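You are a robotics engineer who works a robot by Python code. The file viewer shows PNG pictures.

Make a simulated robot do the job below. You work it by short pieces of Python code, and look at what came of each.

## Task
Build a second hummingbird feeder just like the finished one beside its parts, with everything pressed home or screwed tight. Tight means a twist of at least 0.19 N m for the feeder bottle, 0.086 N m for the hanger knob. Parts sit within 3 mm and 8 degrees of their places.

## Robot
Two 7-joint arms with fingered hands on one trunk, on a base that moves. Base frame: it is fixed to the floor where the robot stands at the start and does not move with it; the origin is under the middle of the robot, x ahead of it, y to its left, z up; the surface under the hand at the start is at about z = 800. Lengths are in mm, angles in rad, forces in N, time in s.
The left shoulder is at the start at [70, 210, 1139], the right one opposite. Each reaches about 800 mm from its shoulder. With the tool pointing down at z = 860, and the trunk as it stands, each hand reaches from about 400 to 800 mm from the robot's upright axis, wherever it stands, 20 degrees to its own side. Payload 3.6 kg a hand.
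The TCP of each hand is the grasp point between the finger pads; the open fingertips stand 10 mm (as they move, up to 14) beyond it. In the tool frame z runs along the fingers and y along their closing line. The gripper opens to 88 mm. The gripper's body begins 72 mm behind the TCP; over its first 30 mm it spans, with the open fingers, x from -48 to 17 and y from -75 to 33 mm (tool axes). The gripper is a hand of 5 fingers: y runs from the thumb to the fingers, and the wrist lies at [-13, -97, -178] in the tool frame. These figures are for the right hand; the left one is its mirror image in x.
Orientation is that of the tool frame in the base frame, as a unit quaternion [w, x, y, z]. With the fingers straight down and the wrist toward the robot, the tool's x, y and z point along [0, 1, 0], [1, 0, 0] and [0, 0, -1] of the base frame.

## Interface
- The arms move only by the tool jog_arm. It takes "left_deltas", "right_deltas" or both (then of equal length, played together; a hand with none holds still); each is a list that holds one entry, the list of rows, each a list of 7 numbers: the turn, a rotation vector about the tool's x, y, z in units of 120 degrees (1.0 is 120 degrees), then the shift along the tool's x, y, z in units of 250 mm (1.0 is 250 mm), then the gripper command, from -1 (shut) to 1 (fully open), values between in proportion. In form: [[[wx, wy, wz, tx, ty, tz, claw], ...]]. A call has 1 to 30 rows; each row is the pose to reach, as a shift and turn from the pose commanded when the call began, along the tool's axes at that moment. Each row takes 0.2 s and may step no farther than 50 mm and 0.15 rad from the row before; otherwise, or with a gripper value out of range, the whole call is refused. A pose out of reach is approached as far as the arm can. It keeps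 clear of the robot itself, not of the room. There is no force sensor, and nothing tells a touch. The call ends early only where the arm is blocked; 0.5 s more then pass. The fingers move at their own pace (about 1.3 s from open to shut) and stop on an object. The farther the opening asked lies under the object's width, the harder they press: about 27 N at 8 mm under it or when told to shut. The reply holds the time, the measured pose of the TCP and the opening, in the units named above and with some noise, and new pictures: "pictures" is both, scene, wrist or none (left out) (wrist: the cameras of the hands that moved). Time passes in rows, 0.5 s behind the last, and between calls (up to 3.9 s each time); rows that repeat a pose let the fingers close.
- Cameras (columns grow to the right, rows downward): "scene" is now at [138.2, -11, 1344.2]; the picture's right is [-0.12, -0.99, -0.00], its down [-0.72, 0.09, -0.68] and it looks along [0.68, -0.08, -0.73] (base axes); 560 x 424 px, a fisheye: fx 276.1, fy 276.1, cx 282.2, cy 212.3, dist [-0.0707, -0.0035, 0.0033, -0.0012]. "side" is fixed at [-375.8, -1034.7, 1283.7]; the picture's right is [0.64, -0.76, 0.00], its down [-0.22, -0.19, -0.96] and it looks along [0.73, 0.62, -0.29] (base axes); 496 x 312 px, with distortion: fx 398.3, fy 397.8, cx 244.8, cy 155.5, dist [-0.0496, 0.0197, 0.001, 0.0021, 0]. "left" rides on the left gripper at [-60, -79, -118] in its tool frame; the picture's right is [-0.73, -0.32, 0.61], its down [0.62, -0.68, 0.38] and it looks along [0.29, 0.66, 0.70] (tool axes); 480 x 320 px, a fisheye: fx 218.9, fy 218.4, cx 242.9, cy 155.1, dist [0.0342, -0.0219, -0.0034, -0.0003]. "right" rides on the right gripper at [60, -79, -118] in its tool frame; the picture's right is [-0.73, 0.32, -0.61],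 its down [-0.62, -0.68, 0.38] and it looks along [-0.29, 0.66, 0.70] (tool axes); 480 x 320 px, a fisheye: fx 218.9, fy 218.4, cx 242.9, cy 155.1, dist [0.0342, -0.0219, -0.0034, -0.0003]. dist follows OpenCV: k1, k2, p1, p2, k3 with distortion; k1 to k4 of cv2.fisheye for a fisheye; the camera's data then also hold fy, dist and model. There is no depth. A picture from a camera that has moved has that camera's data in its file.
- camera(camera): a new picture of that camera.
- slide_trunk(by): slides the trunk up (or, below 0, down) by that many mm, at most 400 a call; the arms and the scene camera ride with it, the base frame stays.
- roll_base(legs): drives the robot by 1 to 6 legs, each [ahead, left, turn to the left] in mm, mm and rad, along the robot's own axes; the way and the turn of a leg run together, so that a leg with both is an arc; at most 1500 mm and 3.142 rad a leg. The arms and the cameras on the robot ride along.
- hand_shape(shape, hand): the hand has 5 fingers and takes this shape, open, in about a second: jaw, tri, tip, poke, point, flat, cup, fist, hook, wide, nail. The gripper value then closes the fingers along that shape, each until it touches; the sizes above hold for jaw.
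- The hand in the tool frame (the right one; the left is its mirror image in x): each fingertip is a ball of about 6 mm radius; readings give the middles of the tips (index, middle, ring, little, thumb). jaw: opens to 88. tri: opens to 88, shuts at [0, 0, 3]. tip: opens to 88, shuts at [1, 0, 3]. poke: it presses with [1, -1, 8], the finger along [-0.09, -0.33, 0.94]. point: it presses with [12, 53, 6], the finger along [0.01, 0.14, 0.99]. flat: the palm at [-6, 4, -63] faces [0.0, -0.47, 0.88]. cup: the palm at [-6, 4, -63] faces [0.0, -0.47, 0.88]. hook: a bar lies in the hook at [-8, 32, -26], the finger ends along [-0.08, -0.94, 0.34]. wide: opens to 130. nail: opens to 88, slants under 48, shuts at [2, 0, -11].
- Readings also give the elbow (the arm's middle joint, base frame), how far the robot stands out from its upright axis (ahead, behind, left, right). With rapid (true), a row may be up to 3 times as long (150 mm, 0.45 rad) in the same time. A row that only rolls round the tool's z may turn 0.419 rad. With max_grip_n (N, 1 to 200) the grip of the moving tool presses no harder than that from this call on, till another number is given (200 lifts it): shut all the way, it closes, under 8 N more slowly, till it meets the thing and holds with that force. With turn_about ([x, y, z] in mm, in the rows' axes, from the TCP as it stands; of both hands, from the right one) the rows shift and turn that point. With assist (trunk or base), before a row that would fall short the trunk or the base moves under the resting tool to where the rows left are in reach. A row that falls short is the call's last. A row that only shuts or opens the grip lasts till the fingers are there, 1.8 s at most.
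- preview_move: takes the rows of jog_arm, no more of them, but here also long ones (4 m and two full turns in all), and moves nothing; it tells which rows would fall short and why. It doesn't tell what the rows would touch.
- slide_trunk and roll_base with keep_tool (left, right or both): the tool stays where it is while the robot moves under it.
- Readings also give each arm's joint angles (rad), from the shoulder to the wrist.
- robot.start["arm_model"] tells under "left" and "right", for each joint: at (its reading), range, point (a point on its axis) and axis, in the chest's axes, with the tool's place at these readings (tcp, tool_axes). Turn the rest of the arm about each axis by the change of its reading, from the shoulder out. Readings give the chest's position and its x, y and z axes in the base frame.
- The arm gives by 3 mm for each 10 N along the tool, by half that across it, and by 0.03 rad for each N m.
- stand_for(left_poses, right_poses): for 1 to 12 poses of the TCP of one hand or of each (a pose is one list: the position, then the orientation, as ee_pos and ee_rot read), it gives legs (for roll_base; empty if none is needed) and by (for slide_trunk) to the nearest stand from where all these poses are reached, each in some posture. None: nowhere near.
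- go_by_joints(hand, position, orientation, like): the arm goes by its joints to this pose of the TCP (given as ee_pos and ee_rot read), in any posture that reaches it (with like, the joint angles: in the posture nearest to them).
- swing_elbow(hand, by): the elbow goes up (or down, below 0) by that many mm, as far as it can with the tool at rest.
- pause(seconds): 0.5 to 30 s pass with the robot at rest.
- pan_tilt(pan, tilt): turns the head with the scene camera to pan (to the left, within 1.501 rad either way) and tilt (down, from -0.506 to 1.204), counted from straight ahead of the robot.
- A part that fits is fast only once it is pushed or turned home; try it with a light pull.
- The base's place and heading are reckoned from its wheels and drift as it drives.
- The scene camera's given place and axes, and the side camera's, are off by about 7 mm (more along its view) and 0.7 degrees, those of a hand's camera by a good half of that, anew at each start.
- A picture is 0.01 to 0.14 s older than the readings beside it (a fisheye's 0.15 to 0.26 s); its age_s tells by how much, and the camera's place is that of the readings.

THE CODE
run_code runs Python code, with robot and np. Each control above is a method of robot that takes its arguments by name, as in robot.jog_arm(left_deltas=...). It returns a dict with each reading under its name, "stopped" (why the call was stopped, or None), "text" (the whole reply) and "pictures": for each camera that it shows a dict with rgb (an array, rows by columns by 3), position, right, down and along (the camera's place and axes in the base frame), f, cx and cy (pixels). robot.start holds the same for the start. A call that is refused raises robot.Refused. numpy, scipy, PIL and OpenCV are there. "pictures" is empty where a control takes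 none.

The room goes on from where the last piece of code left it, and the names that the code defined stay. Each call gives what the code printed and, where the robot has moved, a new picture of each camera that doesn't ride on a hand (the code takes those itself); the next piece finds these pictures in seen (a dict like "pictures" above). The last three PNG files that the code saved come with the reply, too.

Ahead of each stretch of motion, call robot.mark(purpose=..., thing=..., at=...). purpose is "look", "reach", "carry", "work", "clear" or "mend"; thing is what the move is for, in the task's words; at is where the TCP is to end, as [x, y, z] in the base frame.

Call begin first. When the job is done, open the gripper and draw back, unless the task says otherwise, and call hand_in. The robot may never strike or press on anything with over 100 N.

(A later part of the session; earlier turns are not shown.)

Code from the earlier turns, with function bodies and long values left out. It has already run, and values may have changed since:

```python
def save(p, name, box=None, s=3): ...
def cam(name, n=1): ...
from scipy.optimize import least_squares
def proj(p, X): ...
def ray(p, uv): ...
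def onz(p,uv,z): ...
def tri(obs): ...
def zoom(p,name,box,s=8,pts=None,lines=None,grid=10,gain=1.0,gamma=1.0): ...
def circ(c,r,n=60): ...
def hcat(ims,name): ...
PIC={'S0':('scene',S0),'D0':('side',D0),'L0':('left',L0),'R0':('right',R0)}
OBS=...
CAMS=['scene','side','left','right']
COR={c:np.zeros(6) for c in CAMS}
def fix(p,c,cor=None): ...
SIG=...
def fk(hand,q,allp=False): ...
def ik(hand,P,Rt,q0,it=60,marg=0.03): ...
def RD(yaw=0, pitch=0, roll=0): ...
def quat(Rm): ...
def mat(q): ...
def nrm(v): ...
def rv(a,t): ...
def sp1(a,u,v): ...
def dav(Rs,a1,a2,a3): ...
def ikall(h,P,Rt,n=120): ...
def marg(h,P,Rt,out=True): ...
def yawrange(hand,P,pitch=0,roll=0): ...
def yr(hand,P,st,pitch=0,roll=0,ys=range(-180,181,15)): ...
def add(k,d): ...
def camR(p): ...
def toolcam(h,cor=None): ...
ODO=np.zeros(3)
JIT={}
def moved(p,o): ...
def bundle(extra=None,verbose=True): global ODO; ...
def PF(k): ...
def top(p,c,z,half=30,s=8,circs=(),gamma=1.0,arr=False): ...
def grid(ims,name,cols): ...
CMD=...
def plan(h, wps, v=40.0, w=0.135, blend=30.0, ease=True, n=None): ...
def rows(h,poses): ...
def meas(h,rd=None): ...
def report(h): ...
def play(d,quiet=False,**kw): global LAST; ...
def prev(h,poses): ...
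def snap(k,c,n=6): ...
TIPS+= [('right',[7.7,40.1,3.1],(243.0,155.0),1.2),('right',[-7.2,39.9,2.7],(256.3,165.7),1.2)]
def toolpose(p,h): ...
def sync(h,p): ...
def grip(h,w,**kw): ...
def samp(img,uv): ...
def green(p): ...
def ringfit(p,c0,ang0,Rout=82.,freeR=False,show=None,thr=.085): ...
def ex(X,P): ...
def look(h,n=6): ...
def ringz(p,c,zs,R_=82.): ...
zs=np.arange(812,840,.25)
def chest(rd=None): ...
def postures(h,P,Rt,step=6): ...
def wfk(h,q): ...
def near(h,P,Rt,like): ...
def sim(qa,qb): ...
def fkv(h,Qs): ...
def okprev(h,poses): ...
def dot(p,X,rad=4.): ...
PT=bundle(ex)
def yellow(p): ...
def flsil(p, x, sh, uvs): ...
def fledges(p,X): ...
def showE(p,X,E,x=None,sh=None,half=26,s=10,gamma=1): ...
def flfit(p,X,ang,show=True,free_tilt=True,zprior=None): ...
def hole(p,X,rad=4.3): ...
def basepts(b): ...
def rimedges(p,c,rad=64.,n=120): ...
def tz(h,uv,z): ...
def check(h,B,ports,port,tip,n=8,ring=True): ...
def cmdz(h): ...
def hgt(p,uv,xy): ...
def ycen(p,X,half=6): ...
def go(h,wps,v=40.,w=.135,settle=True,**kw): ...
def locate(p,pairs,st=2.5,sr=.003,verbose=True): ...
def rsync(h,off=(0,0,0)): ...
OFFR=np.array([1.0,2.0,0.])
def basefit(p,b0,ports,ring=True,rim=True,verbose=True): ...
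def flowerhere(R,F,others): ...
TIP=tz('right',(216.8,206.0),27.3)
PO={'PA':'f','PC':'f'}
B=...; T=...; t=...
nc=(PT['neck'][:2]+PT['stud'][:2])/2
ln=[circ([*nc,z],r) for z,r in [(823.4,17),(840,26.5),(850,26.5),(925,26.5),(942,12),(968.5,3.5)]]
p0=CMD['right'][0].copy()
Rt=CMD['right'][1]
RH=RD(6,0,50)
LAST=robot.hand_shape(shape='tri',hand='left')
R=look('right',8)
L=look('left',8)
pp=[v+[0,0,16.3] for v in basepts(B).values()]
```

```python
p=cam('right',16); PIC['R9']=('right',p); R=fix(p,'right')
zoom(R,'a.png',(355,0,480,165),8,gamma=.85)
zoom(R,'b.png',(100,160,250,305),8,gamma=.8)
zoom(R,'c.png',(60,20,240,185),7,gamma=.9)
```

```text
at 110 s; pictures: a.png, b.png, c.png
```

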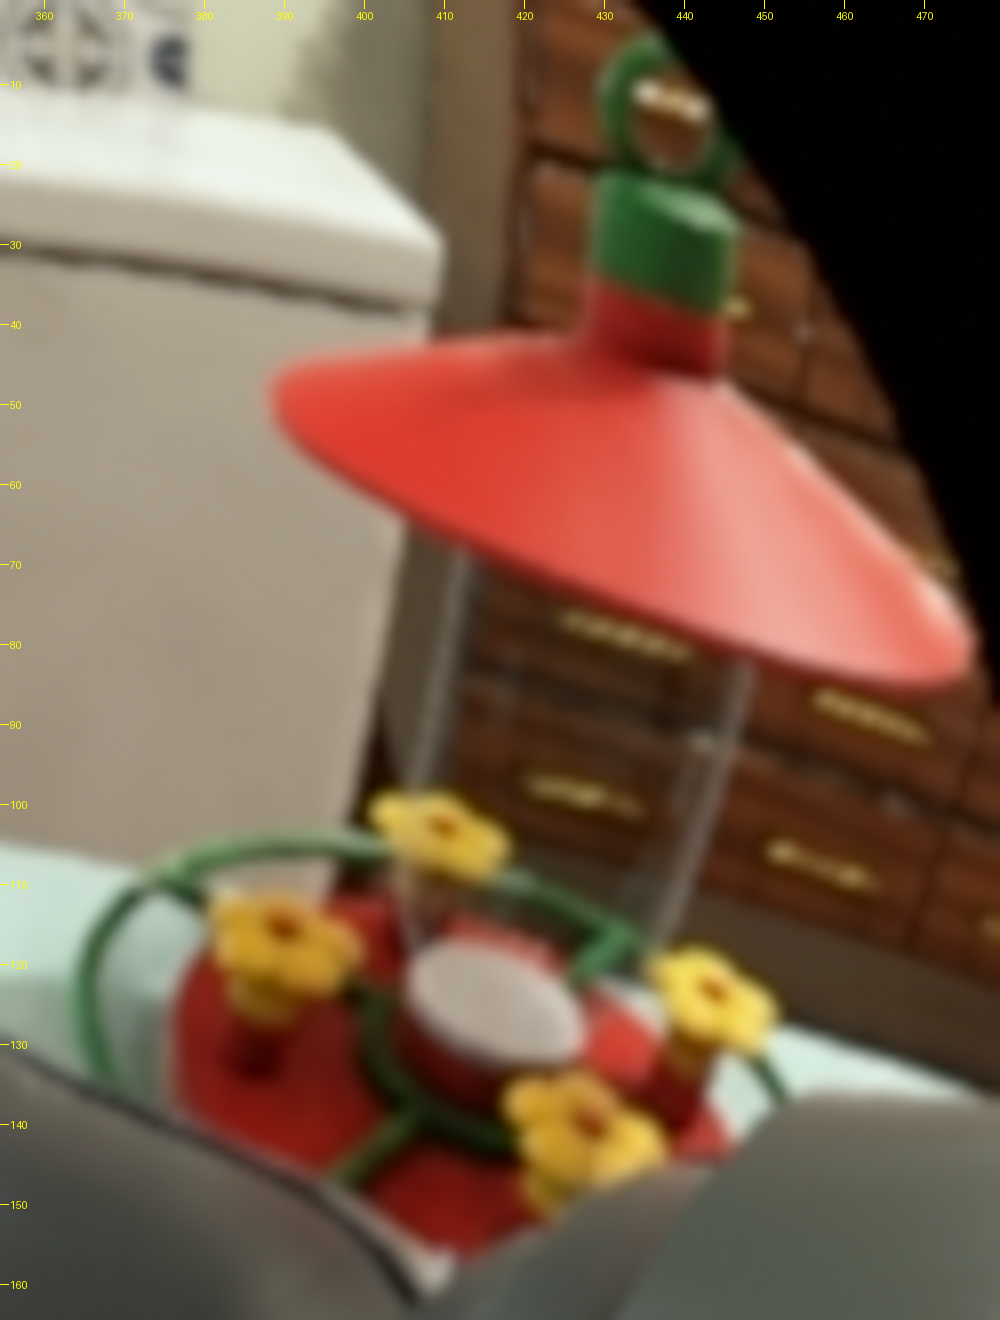

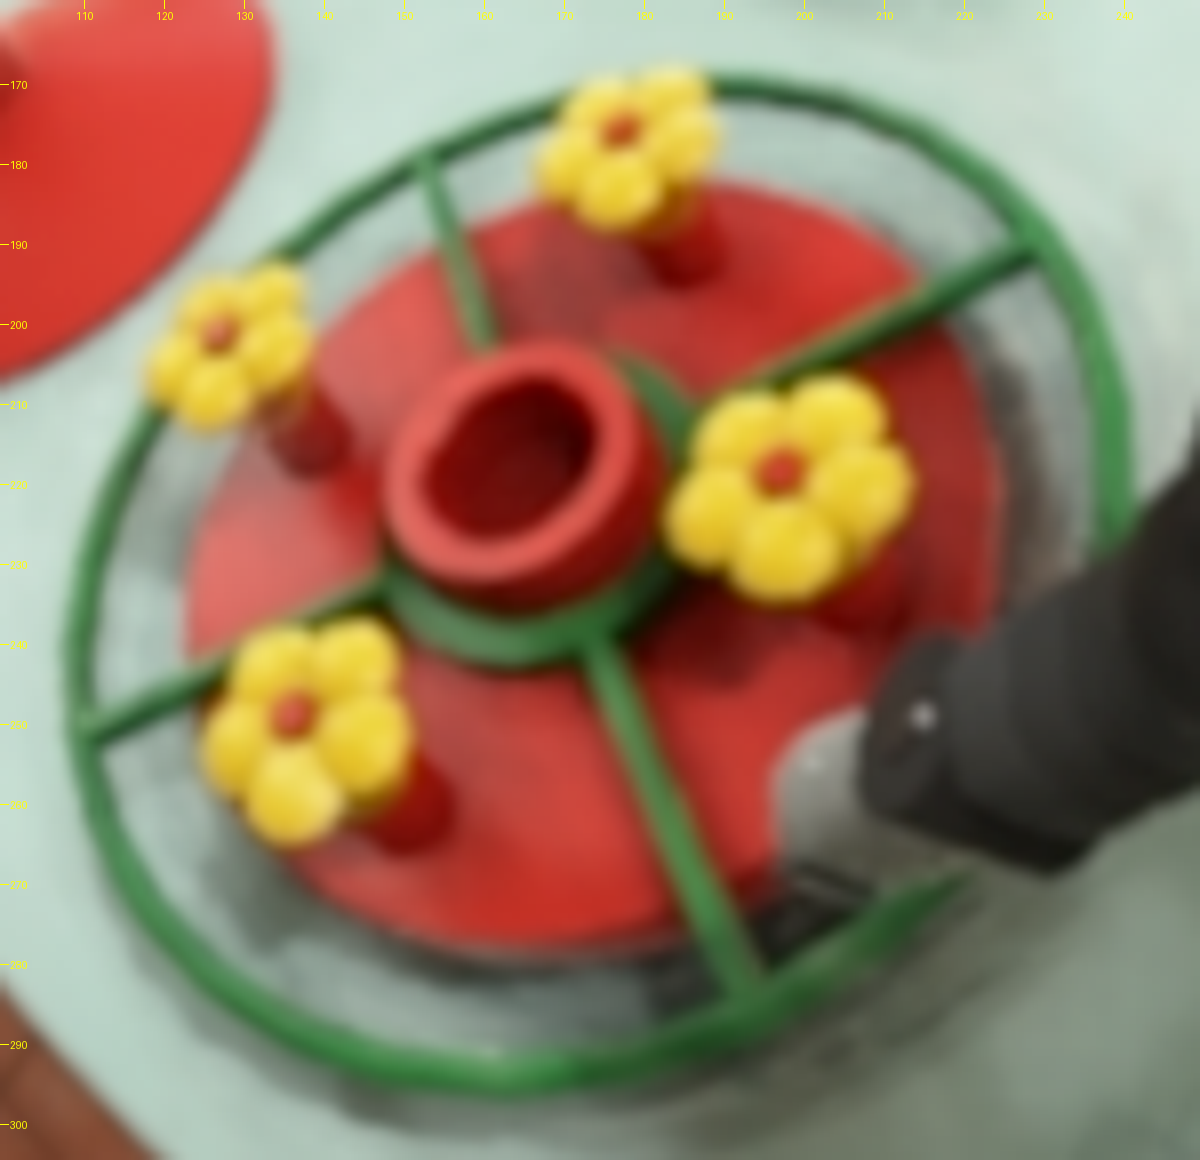

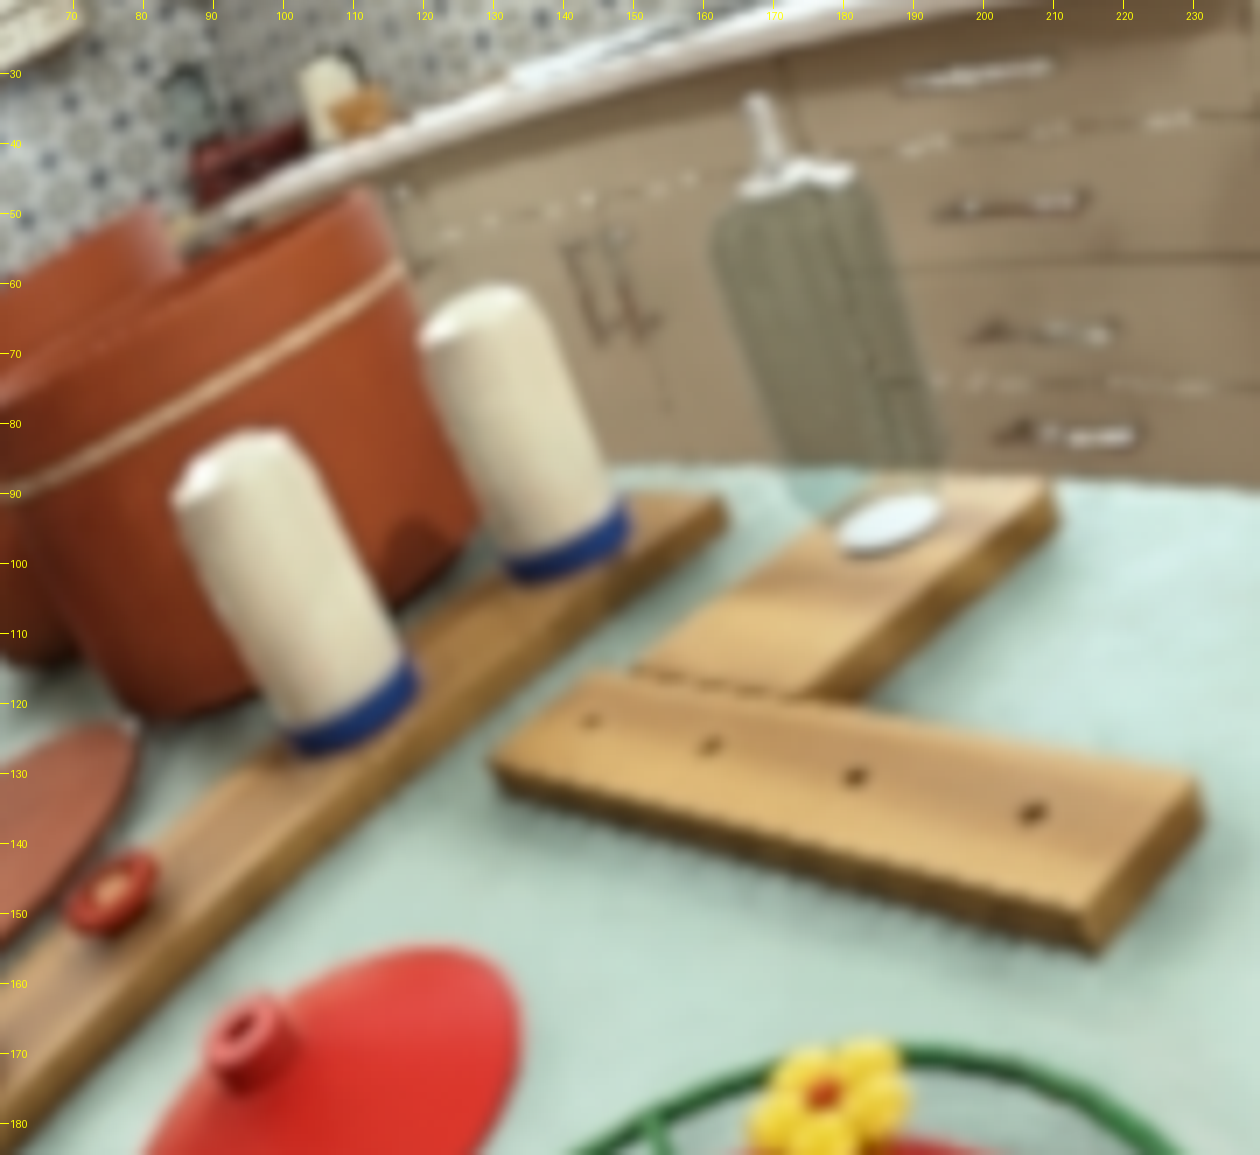

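```python
add('R9',dict(mF1=(389.7,115.5),mF2=(409.8,102.8),mF3=(443.5,123.2),mF4=(428.0,139.8),mneck=(416.4,124.8),mloop=(438.5,14.3),roof=(93.7,166.3),neck=(186.5,94.4),stud=(167.8,33.7),nut1=(75.6,146.8)))
TIPS+=[('left',[-6.6,49.3,2.5],(228.4,141.7),.8),('left',[7.7,48.9,3.4],(216.4,153.0),.8),('left',[0.8,-50.1,1.1],(272.5,266.5),2.)]
def ex2(X,P):
    m=np.mean([X['mF%d'%i] for i in (1,2,3,4)],0)
    return ex(X,P)+list((X['mneck'][:2]-m[:2])/.3)+list((X['mloop'][:2]-m[:2])/.7)
PT=bundle(ex2)
for n in ['sock','PA','F4','F1','neck','stud','btop','roof','loop','mneck','mloop','mF1']: print(n,PT[n].round(1))
R=PF('R9'); mc=np.mean([PT['mF%d'%i] for i in (1,2,3,4)],0)[:2]
ln=[circ([*mc,z],r) for z,r in [(841,17.5),(939.5,64),(964,11),(975.5,11),(993,11),(823.6,82.9)]]+[circ([*PT['mF%d'%i][:2],834.65],7) for i in(1,3)]+[circ([*PT['mF%d'%i][:2],821.5],7) for i in(1,3)]
zoom(R,'a.png',(355,0,480,165),8,gamma=.85,lines=ln)
ln=[circ([*mc,z],r) for z,r in [(841,17.5),(823.6,82.9)]]+[circ([*PT['mF4'][:2],z],r) for z,r in((834.65,7),(821.5,7),(848.3,15.3))]
zoom(PF('R2'),'b.png',(300,235,370,320),11,lines=ln)
print(ringz(R,mc,zs,82.9))
B,obs=basefit(R,B-[0,0,1,0],{'PA':'f','PB':'f','PC':'f','PD':'f'})
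```

```text
sp1 S0 [-0.11 -1.06]
sp3 S0 [0.47 0.71]
stud D0 [-0.1   0.82]
mloop R1 [-0.9   0.24]
PB R2 [0.45 0.83]
sp1 R2 [-0.81 -0.08]
scene [0.0019 0.0138 0.0062] [ 3.4  1.6 -8.4] sd [1.1 1.4 0.9]
side [-0.0127  0.0017 -0.0038] [-2.  -1.6 -4.6] sd [2.2 2.2 1.9]
left [-0.001   0.0077  0.0039] [3.  1.8 8.8] sd [0.6 0.6 0.8]
right [ 0.0043 -0.0023 -0.0027] [ 4.5 -1.3 -3.2] sd [0.3 0.4 0.6]
odo [ 0.3246 -0.966  -0.0025] cost 287.65738036047577 287 sd pt [0.62 0.57 0.68]
sock [ 559.  -340.3  835.7]
PA [ 606.2 -331.   832.9]
F4 [ 715.2 -291.2  832. ]
F1 [ 725.3 -117.2  831.9]
neck [ 838.7 -153.5  821. ]
stud [ 839.  -153.8  966.6]
btop [ 841.4 -153.5  940.4]
roof [ 577.  -142.5  835.8]
loop [613.7 468.9 828. ]
mneck [ 796.  -610.9  838.2]
mloop [ 796.5 -612.2 1005.2]
mF1 [ 790.1 -563.4  848.8]
821.6454862333726
ring c [ 557.  -336.7  820.2] tilt [-0.1 -0.3] ang 55.3 R 82.9 n 88 rms 0.22
base [ 559.3 -336.1  831.7] ang 9.9 sd [0.38 0.76 0.58] rim n 39 cost 34.8 res [-0.5 -1.  -0.7 -2.1 -0.1 -2.2 -0.1 -1.3]
at 110 s; pictures: a.png, b.png
```

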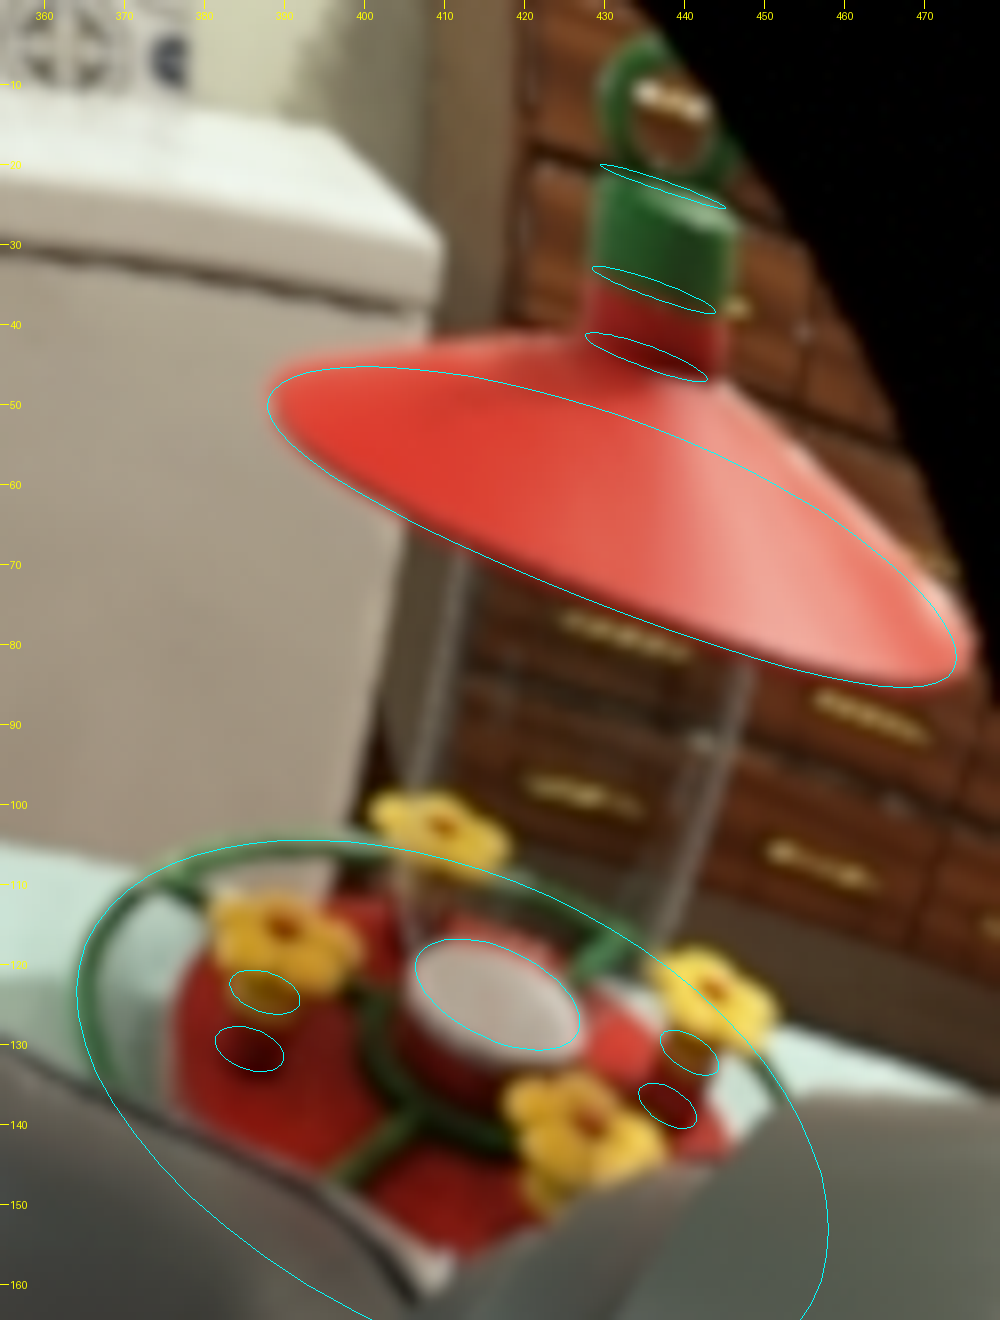

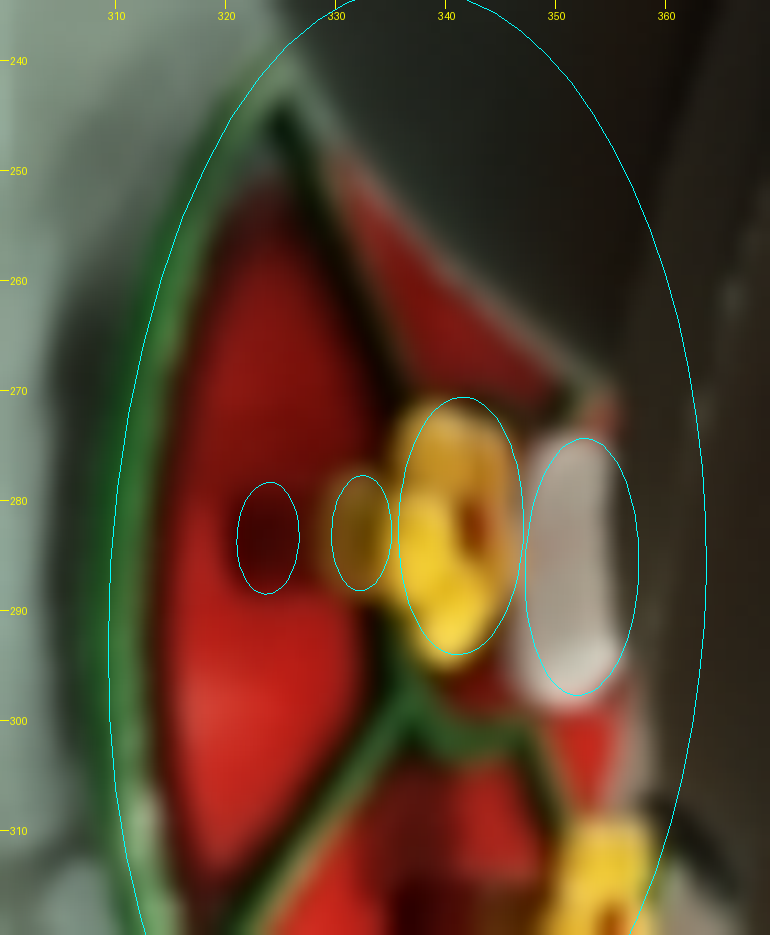

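```python
import inspect
JS=np.array([.002,.002,.002,.8,.8,.8])
def bundle(extra=None,verbose=True):
    global ODO
    names=[n for n in OBS if len(OBS[n])>1]; keys=list(PIC)
    X0=np.array([PT[n] if n in PT else tri([(fix(PIC[k][1],PIC[k][0]),uv) for k,uv in OBS[n].items()])[0] for n in names])
    idx={k:([i for i,n in enumerate(names) if k in OBS[n]],np.array([OBS[n][k] for n in names if k in OBS[n]])) for k in keys}
    n0=27+6*len(keys)
    def res(x,det=False):
        cor={c:x[6*i:6*i+6] for i,c in enumerate(CAMS)}; o=x[24:27]; J=x[27:n0].reshape(-1,6)
        X=x[n0:].reshape(-1,3); r=[];P={}
        for k,j in zip(keys,J):
            c,p=PIC[k]; q=fix(p,c,cor[c]+j)
            if k in('S0','L0','R0','D0'): q=moved(q,o)
            P[k]=q; ii,uv=idx[k]
            if len(ii):
                e=proj(q,X[ii])-uv; r+=list(e.ravel()/0.3)
                if det:
                    for i,ee in zip(ii,e):
                        if np.abs(ee).max()>.7: print(names[i],k,ee.round(2))
            r+=list(j/JS)
        for c in CAMS: r+=list(cor[c]/SIG[c])
        r+=list(o/[6,6,.006])
        for h,Xt,uv,s in TIPS: r+=list((proj(toolcam(h,cor[h]),Xt)[0]-uv)/s)
        XX=dict(zip(names,X))
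        r+=list((proj(toolcam('right',cor['right']),[0,-.3,833.95-XX['F1'][2]])[0]-[236.85,196.6])/.6)
        if extra: r+=list(extra(XX,P))
        return np.array(r)
    s=least_squares(res,np.r_[np.concatenate([COR[c] for c in CAMS]),ODO,np.concatenate([JIT.get(k,np.zeros(6)) for k in keys]),X0.ravel()],x_scale='jac',max_nfev=15)
    res(s.x,verbose); ODO=s.x[24:27].copy()
    sd=np.sqrt(np.diag(np.linalg.pinv(s.jac.T@s.jac)))
    for k,j in zip(keys,s.x[27:n0].reshape(-1,6)): JIT[k]=j.copy()
    for i,c in enumerate(CAMS):
        COR[c]=s.x[6*i:6*i+6].copy()
        if verbose: print(c,COR[c][:3].round(4),COR[c][3:].round(1),'sd',sd[6*i+3:6*i+6].round(1))
    if verbose: print('odo',ODO.round(4),'cost',s.cost*2,len(s.fun)-len(s.x),'sd pt',sd[n0:n0+3].round(2))
    return dict(zip(names,s.x[n0:].reshape(-1,3)))
PT=bundle(ex2)
for n in ['sock','PA','F4','F1','neck','stud','btop','roof','loop','mneck','mloop','mF1']: print(n,PT[n].round(1))
for k in JIT: print(k,(JIT[k]/JS).round(1))
R=PF('R9'); mc=np.mean([PT['mF%d'%i] for i in (1,2,3,4)],0)[:2]; ZP=PT['PA'][2]
for n,uv in dict(rim_near=(437.5,78.2),hub_bottom=(435.5,45.8),hub_top=(436.3,37.4),knob_top=(437.5,24.8)).items():
    rad={'rim_near':64}.get(n,11); d=nrm(R['position'][:2]-mc)*rad
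    if n=='knob_top': d=d*0
    print(n,(hgt(R,uv,mc+d)[2]-ZP).round(1))
print('collar',PT['mneck'][2]-ZP,'loop',PT['mloop'][2]-ZP,'stud over collar',PT['stud'][2]-PT['neck'][2],'top over collar',PT['btop'][2]-PT['neck'][2])
```

```text
sp1 S0 [-0.1  -1.05]
sp3 S0 [0.48 0.73]
stud D0 [-0.18  0.81]
mloop R1 [-0.82  0.28]
sp1 R2 [-0.79 -0.11]
scene [0.0031 0.0118 0.0052] [ 4.6  1.7 -8.3] sd [1.4 1.5 1.3]
side [-0.011   0.0006 -0.0044] [-1.2 -1.7 -3.1] sd [2.6 2.4 2.6]
left [-0.0006  0.0071  0.0027] [3.  1.7 7.6] sd [0.6 0.6 1. ]
right [ 0.0059 -0.0007 -0.0037] [ 4.3 -1.6 -4.2] sd [0.4 0.4 0.8]
odo [ 0.267 -1.799 -0.003] cost 247.62917150968977 289 sd pt [0.8  0.74 0.71]
sock [ 558.7 -340.8  837.4]
PA [ 605.8 -331.6  834.6]
F4 [ 714.4 -291.8  834. ]
F1 [ 724.2 -118.1  834. ]
neck [ 837.2 -154.3  823.5]
stud [ 837.3 -154.6  968.6]
btop [ 839.6 -154.3  942.6]
roof [ 576.3 -143.6  837.6]
loop [612.8 466.6 829.8]
mneck [ 796.1 -610.7  839.6]
mloop [ 796.6 -611.9 1006.9]
mF1 [ 790.2 -563.1  850.2]
S0 [ 0.2  0.4  0.2 -0.2  0.2 -0.1]
D0 [-0.4  0.  -0.2 -0.1 -0.1 -0.1]
L0 [-0.1 -0.2  0.2 -0.4  0.4  0.4]
R0 [ 0.5 -0.1 -0.3  0.5  0.7  0.7]
S1 [-0.   0.1  0.   0.5 -0.1 -0.1]
L1 [ 0.2  0.5 -0.1  0.6 -0.5 -0.4]
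R1 [ 0.8 -0.7 -1.1  0.3 -0.2 -0.8]
R2 [-0.6  0.6  0.4  0.8  0.6  0.8]
S2 [ 0. -0. -0.  0.  0. -0.]
D2 [ 0. -0. -0.  0.  0. -0.]
R6 [-0.7  0.7  1.  -0.1  0.   0.2]
R8 [-0.4  0.6 -0.3  1.1  0.7 -0.9]
R9 [-0.1 -1.5 -0.1 -2.2  0.1 -0. ]
rim_near 106.4
hub_bottom 130.7
hub_top 141.8
knob_top 157.4
collar 5.026304297527645 loop 172.298734756768 stud over collar 145.07767293982465 top over collar 119.08478509316183
at 110 s; pictures: none, as the robot has not moved
```

```python
S=look('scene',10)
fd={k:tri([(R,dot(R,v+[0,0,16])),(S,dot(S,np.r_[v[:2],850.5]))]) for k,v in basepts(B).items()}; print(fd)
FB=np.r_[fd['PB'][0][:2],848.2]; print(FB)
x,im=flfit(R,FB,-73)
rsync('right',OFFR); CMD['right'][1]=meas('right')[1]
CMD['left'][0],CMD['left'][1]=meas('left')
nc=(PT['neck'][:2]+PT['stud'][:2])/2
zt=RH[:,2]
plr=plan('right',[(FB-zt*40,RH,60),(FB-zt*16,RH,48,8)],v=12)
pll=plan('left',[([815,-146,1030],RD(-20),80),([nc[0],nc[1],985],RD(-22),76,15),([nc[0],nc[1],975],RD(-22),76,5)],v=36)
print(len(plr),len(pll),okprev('right',plr),okprev('left',pll))
```

```text
{'PA': (array([ 604.1, -329.8,  850.3]), [0.1, 0.1]), 'PB': (array([ 564.9, -385.3,  850.1]), [0.1, 0.1]), 'PC': (array([ 509.5, -346.1,  850.1]), [0.1, 0.1]), 'PD': (array([ 548.8, -290.7,  850. ]), [0.0, 0.0])}
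[ 564.9 -385.3  848.2]
flower [ 563.4 -387.7  851.5] tilt [ 1.6 -0.5] ang -77.2 n 103
7 11 True True
at 116 s; pictures: scene, side
```

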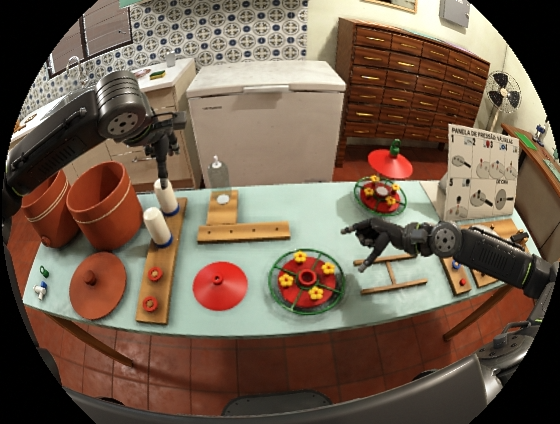

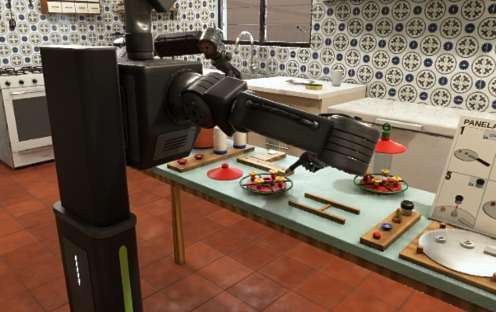

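```python
RH=RD(-3,0,50); zt=RH[:,2]
plr=plan('right',[(FB-zt*40,RH,60),(FB-zt*20,RH,48,8)],v=10,n=11)
assert okprev('right',plr)
robot.mark(purpose='reach',thing='feeder bottle',at=[837,-154,921])
play({'right':plr+plr[-1:],'left':pll+pll[-1:]})
R=look('right',8); L=snap('L2','left',8)
zoom(R,'a.png',(120,120,320,300),6,pts=[v[0] for v in fd.values()],gamma=.8)
ln=[circ([*nc,z],r) for z,r in [(823.4,17.5),(846,27),(926,27),(942.6,12),(968.5,4)]]
zoom(L,'b.png',(150,110,350,290),7,lines=ln)
```

```text
right t 121.2 pos [ 563.6 -402.8  859.7] err [-0.5 -2.2 -1.4] roterr [ 0.004  0.005 -0.005] w 47.8 q [0.227, 1.33, -0.773, 2.225, 0.717, -0.298, 1.471] stopped None
left t 121.2 pos [ 836.2 -155.2  975.7] err [-1.1 -0.8  0.7] roterr [ 0.001 -0.002  0.002] w 75.1 q [1.663, 0.353, -1.698, 1.068, 1.445, -0.922, 0.412] stopped None
at 121 s; pictures: scene, side, a.png, b.png
```

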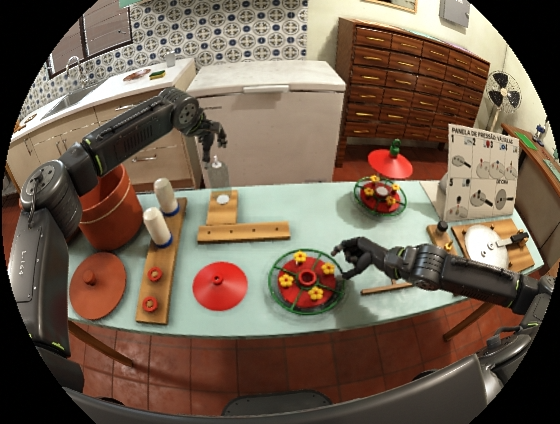

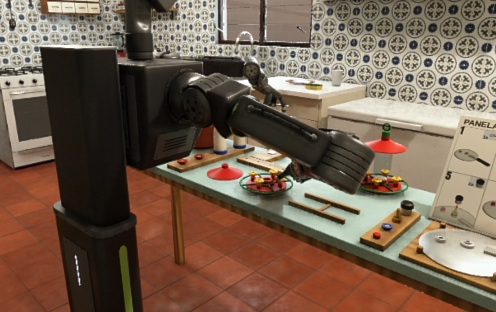

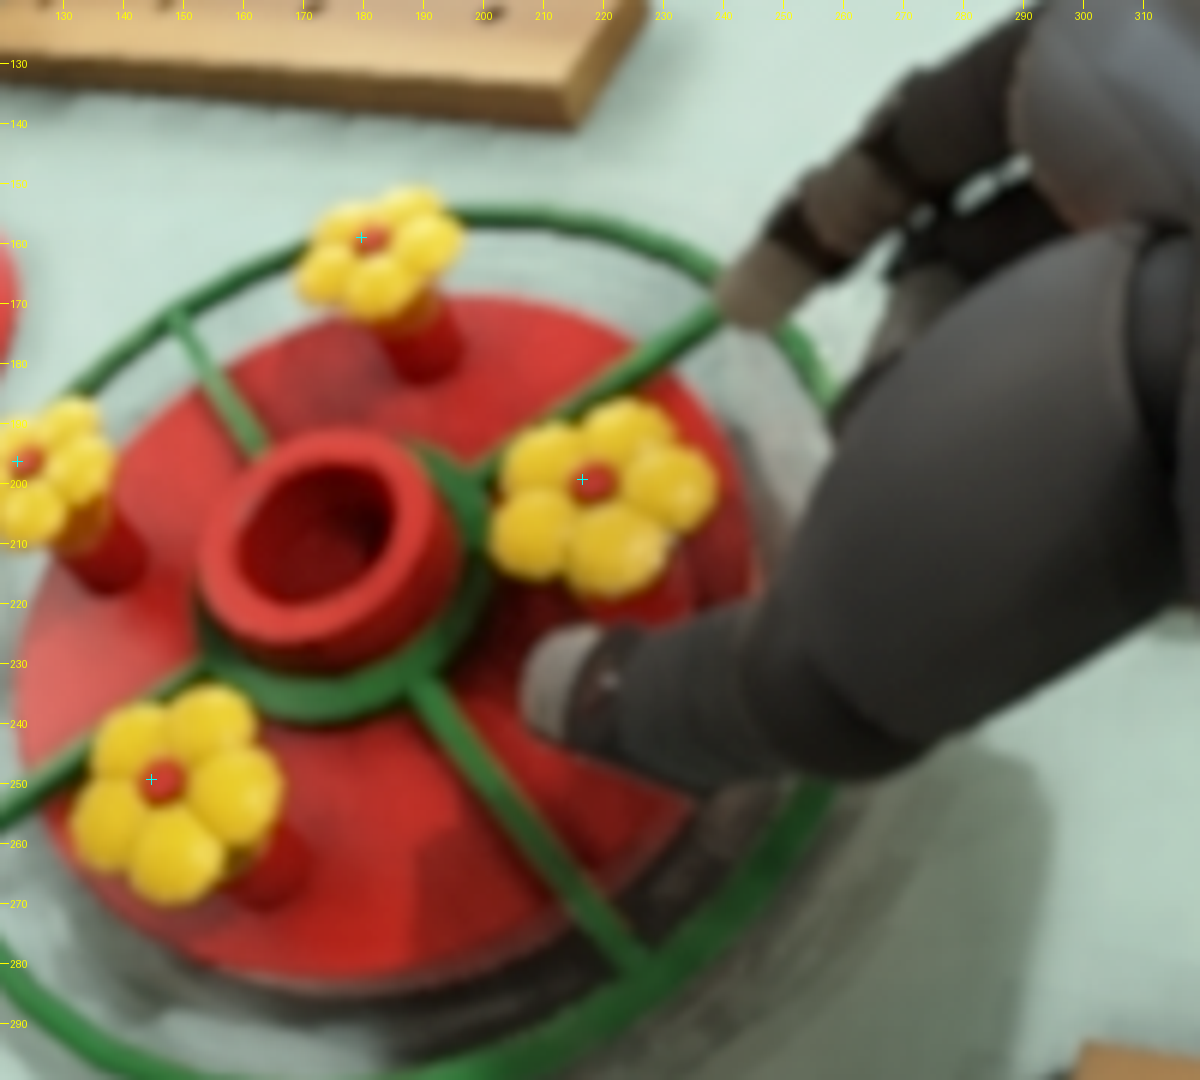

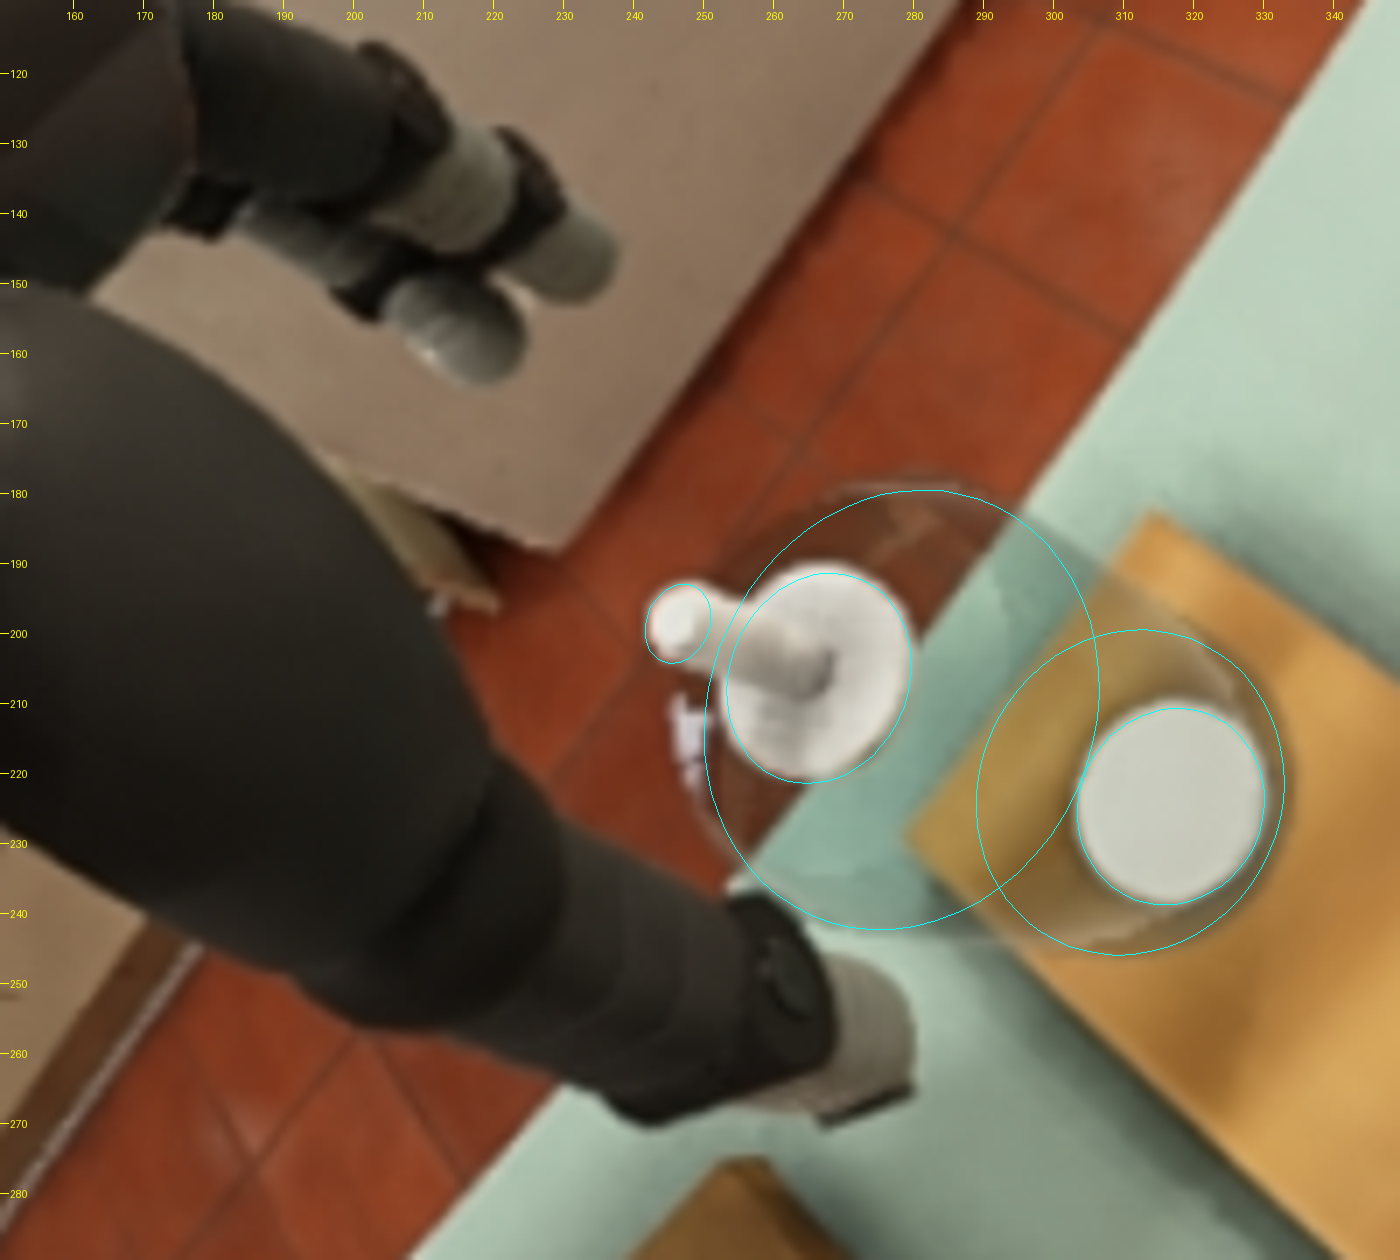

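```python
R2_=locate(R,[(v[0],dot(R,v[0])) for k,v in fd.items()])
P_,Rt=toolpose(R2_,'right'); fin=Rt.T@(FB-P_); print('flower in right tool',fin.round(1))
pr=CMD['right'][0]+Rt@(fin-[0.3,0,2.5])
L2_=locate(L,[(np.r_[nc,823.5],(316.6,224.2)),(np.r_[nc,942.6],(266.1,205.5)),(np.r_[nc,968.6],(245.6,198.3))])
P_,Rt=toolpose(L2_,'left'); print('left at',P_.round(1),toolpose(L,'left')[0].round(1),'bottle axis in tool',(Rt.T@(np.r_[nc,918]-P_)).round(1))
pl_=CMD['left'][0]+np.r_[nc-P_[:2],921.5-975.7]
plr=plan('right',[(pr,RH,44,5)],n=7); pll=plan('left',[(pl_+[0,0,8],None,72,14),(pl_,None,68,5)],n=7)
assert okprev('right',plr) and okprev('left',pll)
play({'right':plr+plr[-1:],'left':pll+pll[-1:]})
R=look('right',8); L=look('left',8)
P_,Rt=toolpose(locate(R,[(v[0],dot(R,v[0])) for k,v in fd.items()]),'right'); print('flower in right tool',(Rt.T@(FB-P_)).round(1))
zoom(R,'a.png',(180,140,300,260),8,pts=[v[0] for v in fd.values()],gamma=.8)
zoom(L,'b.png',(150,110,350,290),7,lines=ln)
```

```text
shift [-0.2  1.1  1. ] turn [-0.0002 -0.0003  0.0023] res [-0.  -0.   0.  -0.   0.  -0.1 -0.1  0.2]
flower in right tool [ 2.5 -0.9 19.4]
shift [ 0.3  0.1 -1. ] turn [ 0.0019  0.0004 -0.    ] res [ 0.   0.  -0.3  0.3  0.2 -0.3]
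left at [ 837.6 -155.4  975.1] [ 837.4 -155.7  976.1] bottle axis in tool [ 0.6 -0.7 57.1]
right t 123.1 pos [ 563.2 -389.7  850.8] err [-0.7 -3.6 -1.1] roterr [ 0.003  0.003 -0.005] w 45.2 q [0.204, 1.258, -0.757, 2.224, 0.653, -0.349, 1.487] stopped None
left t 123.1 pos [ 836.4 -154.7  920.1] err [-0.5 -1.3 -0.7] roterr [ 0.001 -0.002  0.002] w 67.5 q [1.567, 0.353, -1.714, 1.065, 1.375, -0.84, 0.44] stopped None
shift [0.7 1.  0.2] turn [-0.0013  0.0001  0.0016] res [-0.   0.   0.1 -0.1 -0.1 -0.   0.   0.2]
flower in right tool [0.6 0.4 2.7]
at 123 s; pictures: scene, side, a.png, b.png
```

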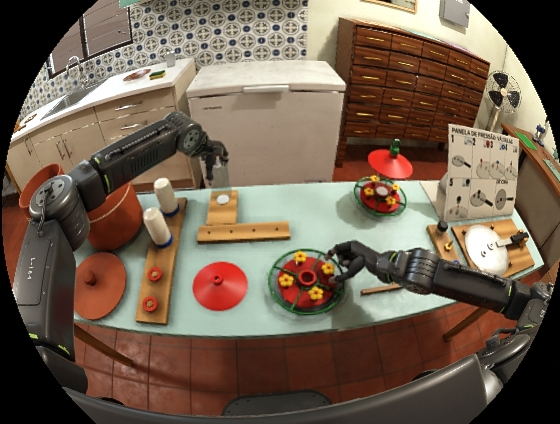

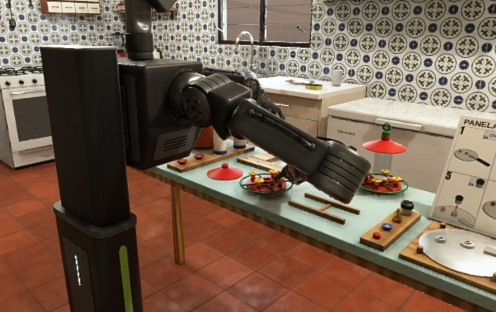

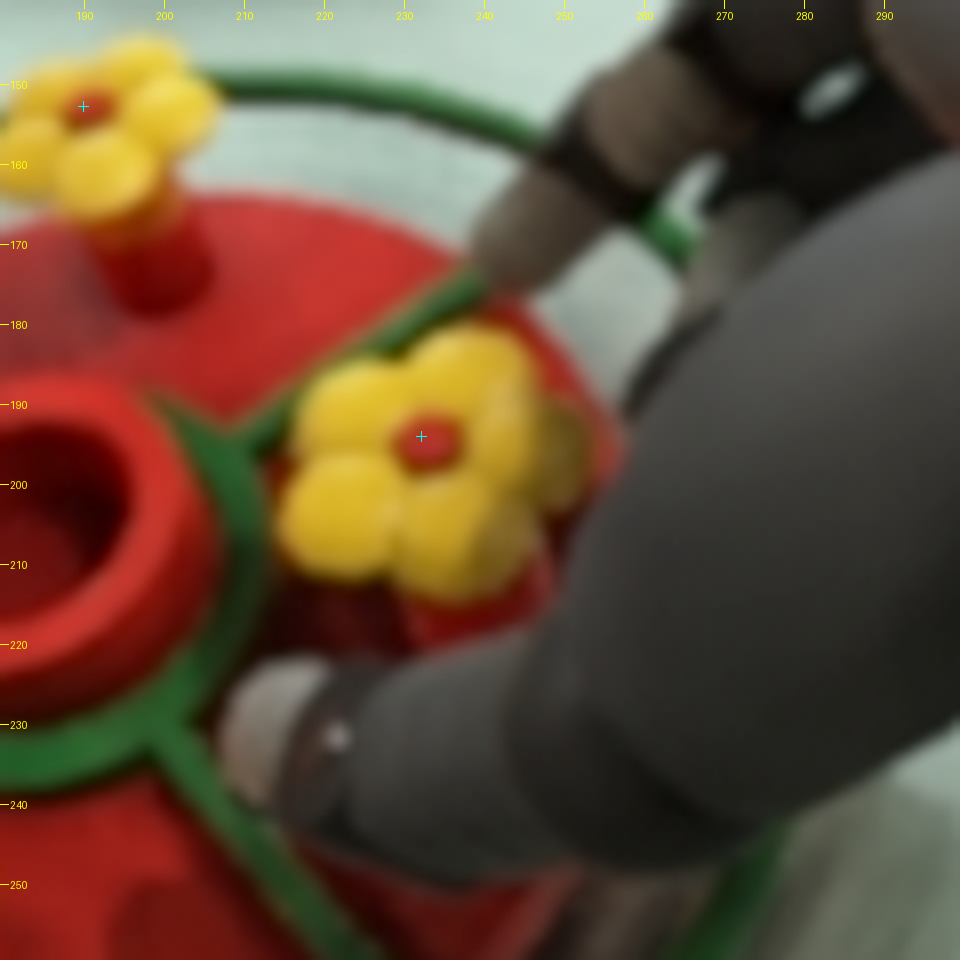

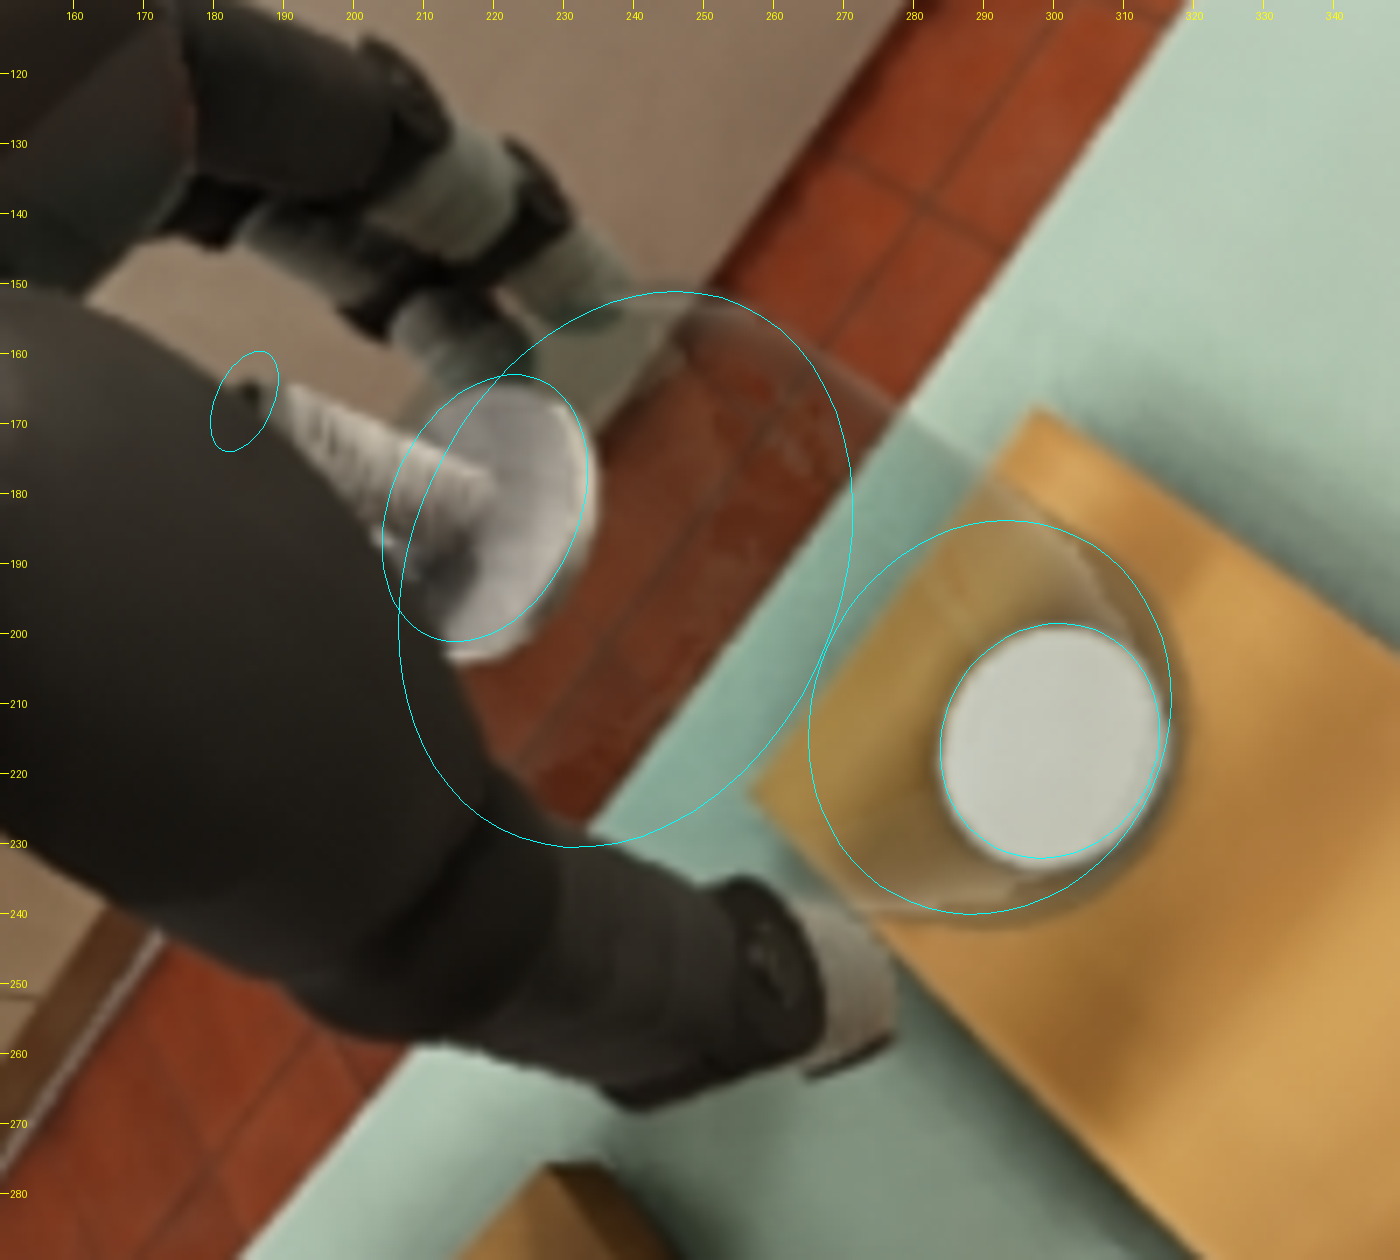

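```python
cr=CMD['right'];cl=CMD['left']
play({'right':[(cr[0],cr[1],36.)]+[(cr[0],cr[1],0.)]*3,'left':[(cl[0],cl[1],60.)]+[(cl[0],cl[1],0.)]*3},max_grip_n=18)
print(LAST['right_fingertips'],LAST['left_fingertips'])
R=look('right',8); L=look('left',8)
def white(p,X,rad):
    uv=proj(p,X)[0]; px=rad*p['f']/np.linalg.norm(np.array(X)-p['position'])*1.35
    a=p['rgb'].astype(float); Y=a.min(2)-.8*(a.max(2)-a.min(2)); v,u=np.mgrid[:a.shape[0],:a.shape[1]]
    for it in range(3):
        m=np.hypot(u-uv[0],v-uv[1])<px; hi=np.median(Y[np.hypot(u-uv[0],v-uv[1])<px*.3]); lo=np.percentile(Y[m],15)
        w=np.clip(((Y-lo)/(hi-lo)-.5)*3+.5,0,1)*m; uv=np.array([(w*u).sum(),(w*v).sum()])/w.sum()
    return uv,np.sqrt(w.sum()/np.pi)
uv,rr=white(L,np.r_[nc,823.5],17.7); print(uv,rr,tz('left',uv,920.1-823.5).round(1))
zoom(R,'a.png',(100,120,300,300),6,pts=[v[0] for v in fd.values()],gamma=.8)
zoom(L,'b.png',(150,110,350,290),6,lines=ln)
```

```text
right t 126.3 pos [ 562.9 -389.5  851. ] err [-1.  -3.4 -0.9] roterr [ 0.003  0.003 -0.005] w 0.1 q [0.204, 1.258, -0.757, 2.224, 0.653, -0.349, 1.487] stopped None
left t 126.3 pos [ 836.3 -154.5  920.4] err [-0.6 -1.1 -0.4] roterr [ 0.001 -0.002  0.002] w 44.6 q [1.569, 0.353, -1.714, 1.065, 1.374, -0.84, 0.44] stopped None
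[[2.9, -6.8, -1.6], [-7.5, -2.0, -43.4], [-21.4, -6.0, -49.8], [-30.9, -6.6, -54.3], [-5.2, 4.8, -0.1]] [[-6.6, 30.1, 3.7], [7.1, 29.3, 2.8], [20.7, -3.9, -54.5], [31.1, -5.0, -59.2], [0.4, -30.6, 2.4]]
[299.96713798 217.10089973] 16.963633294312494 [-0.9 -0.5 96.6]
at 126 s; pictures: scene, side, a.png, b.png
```

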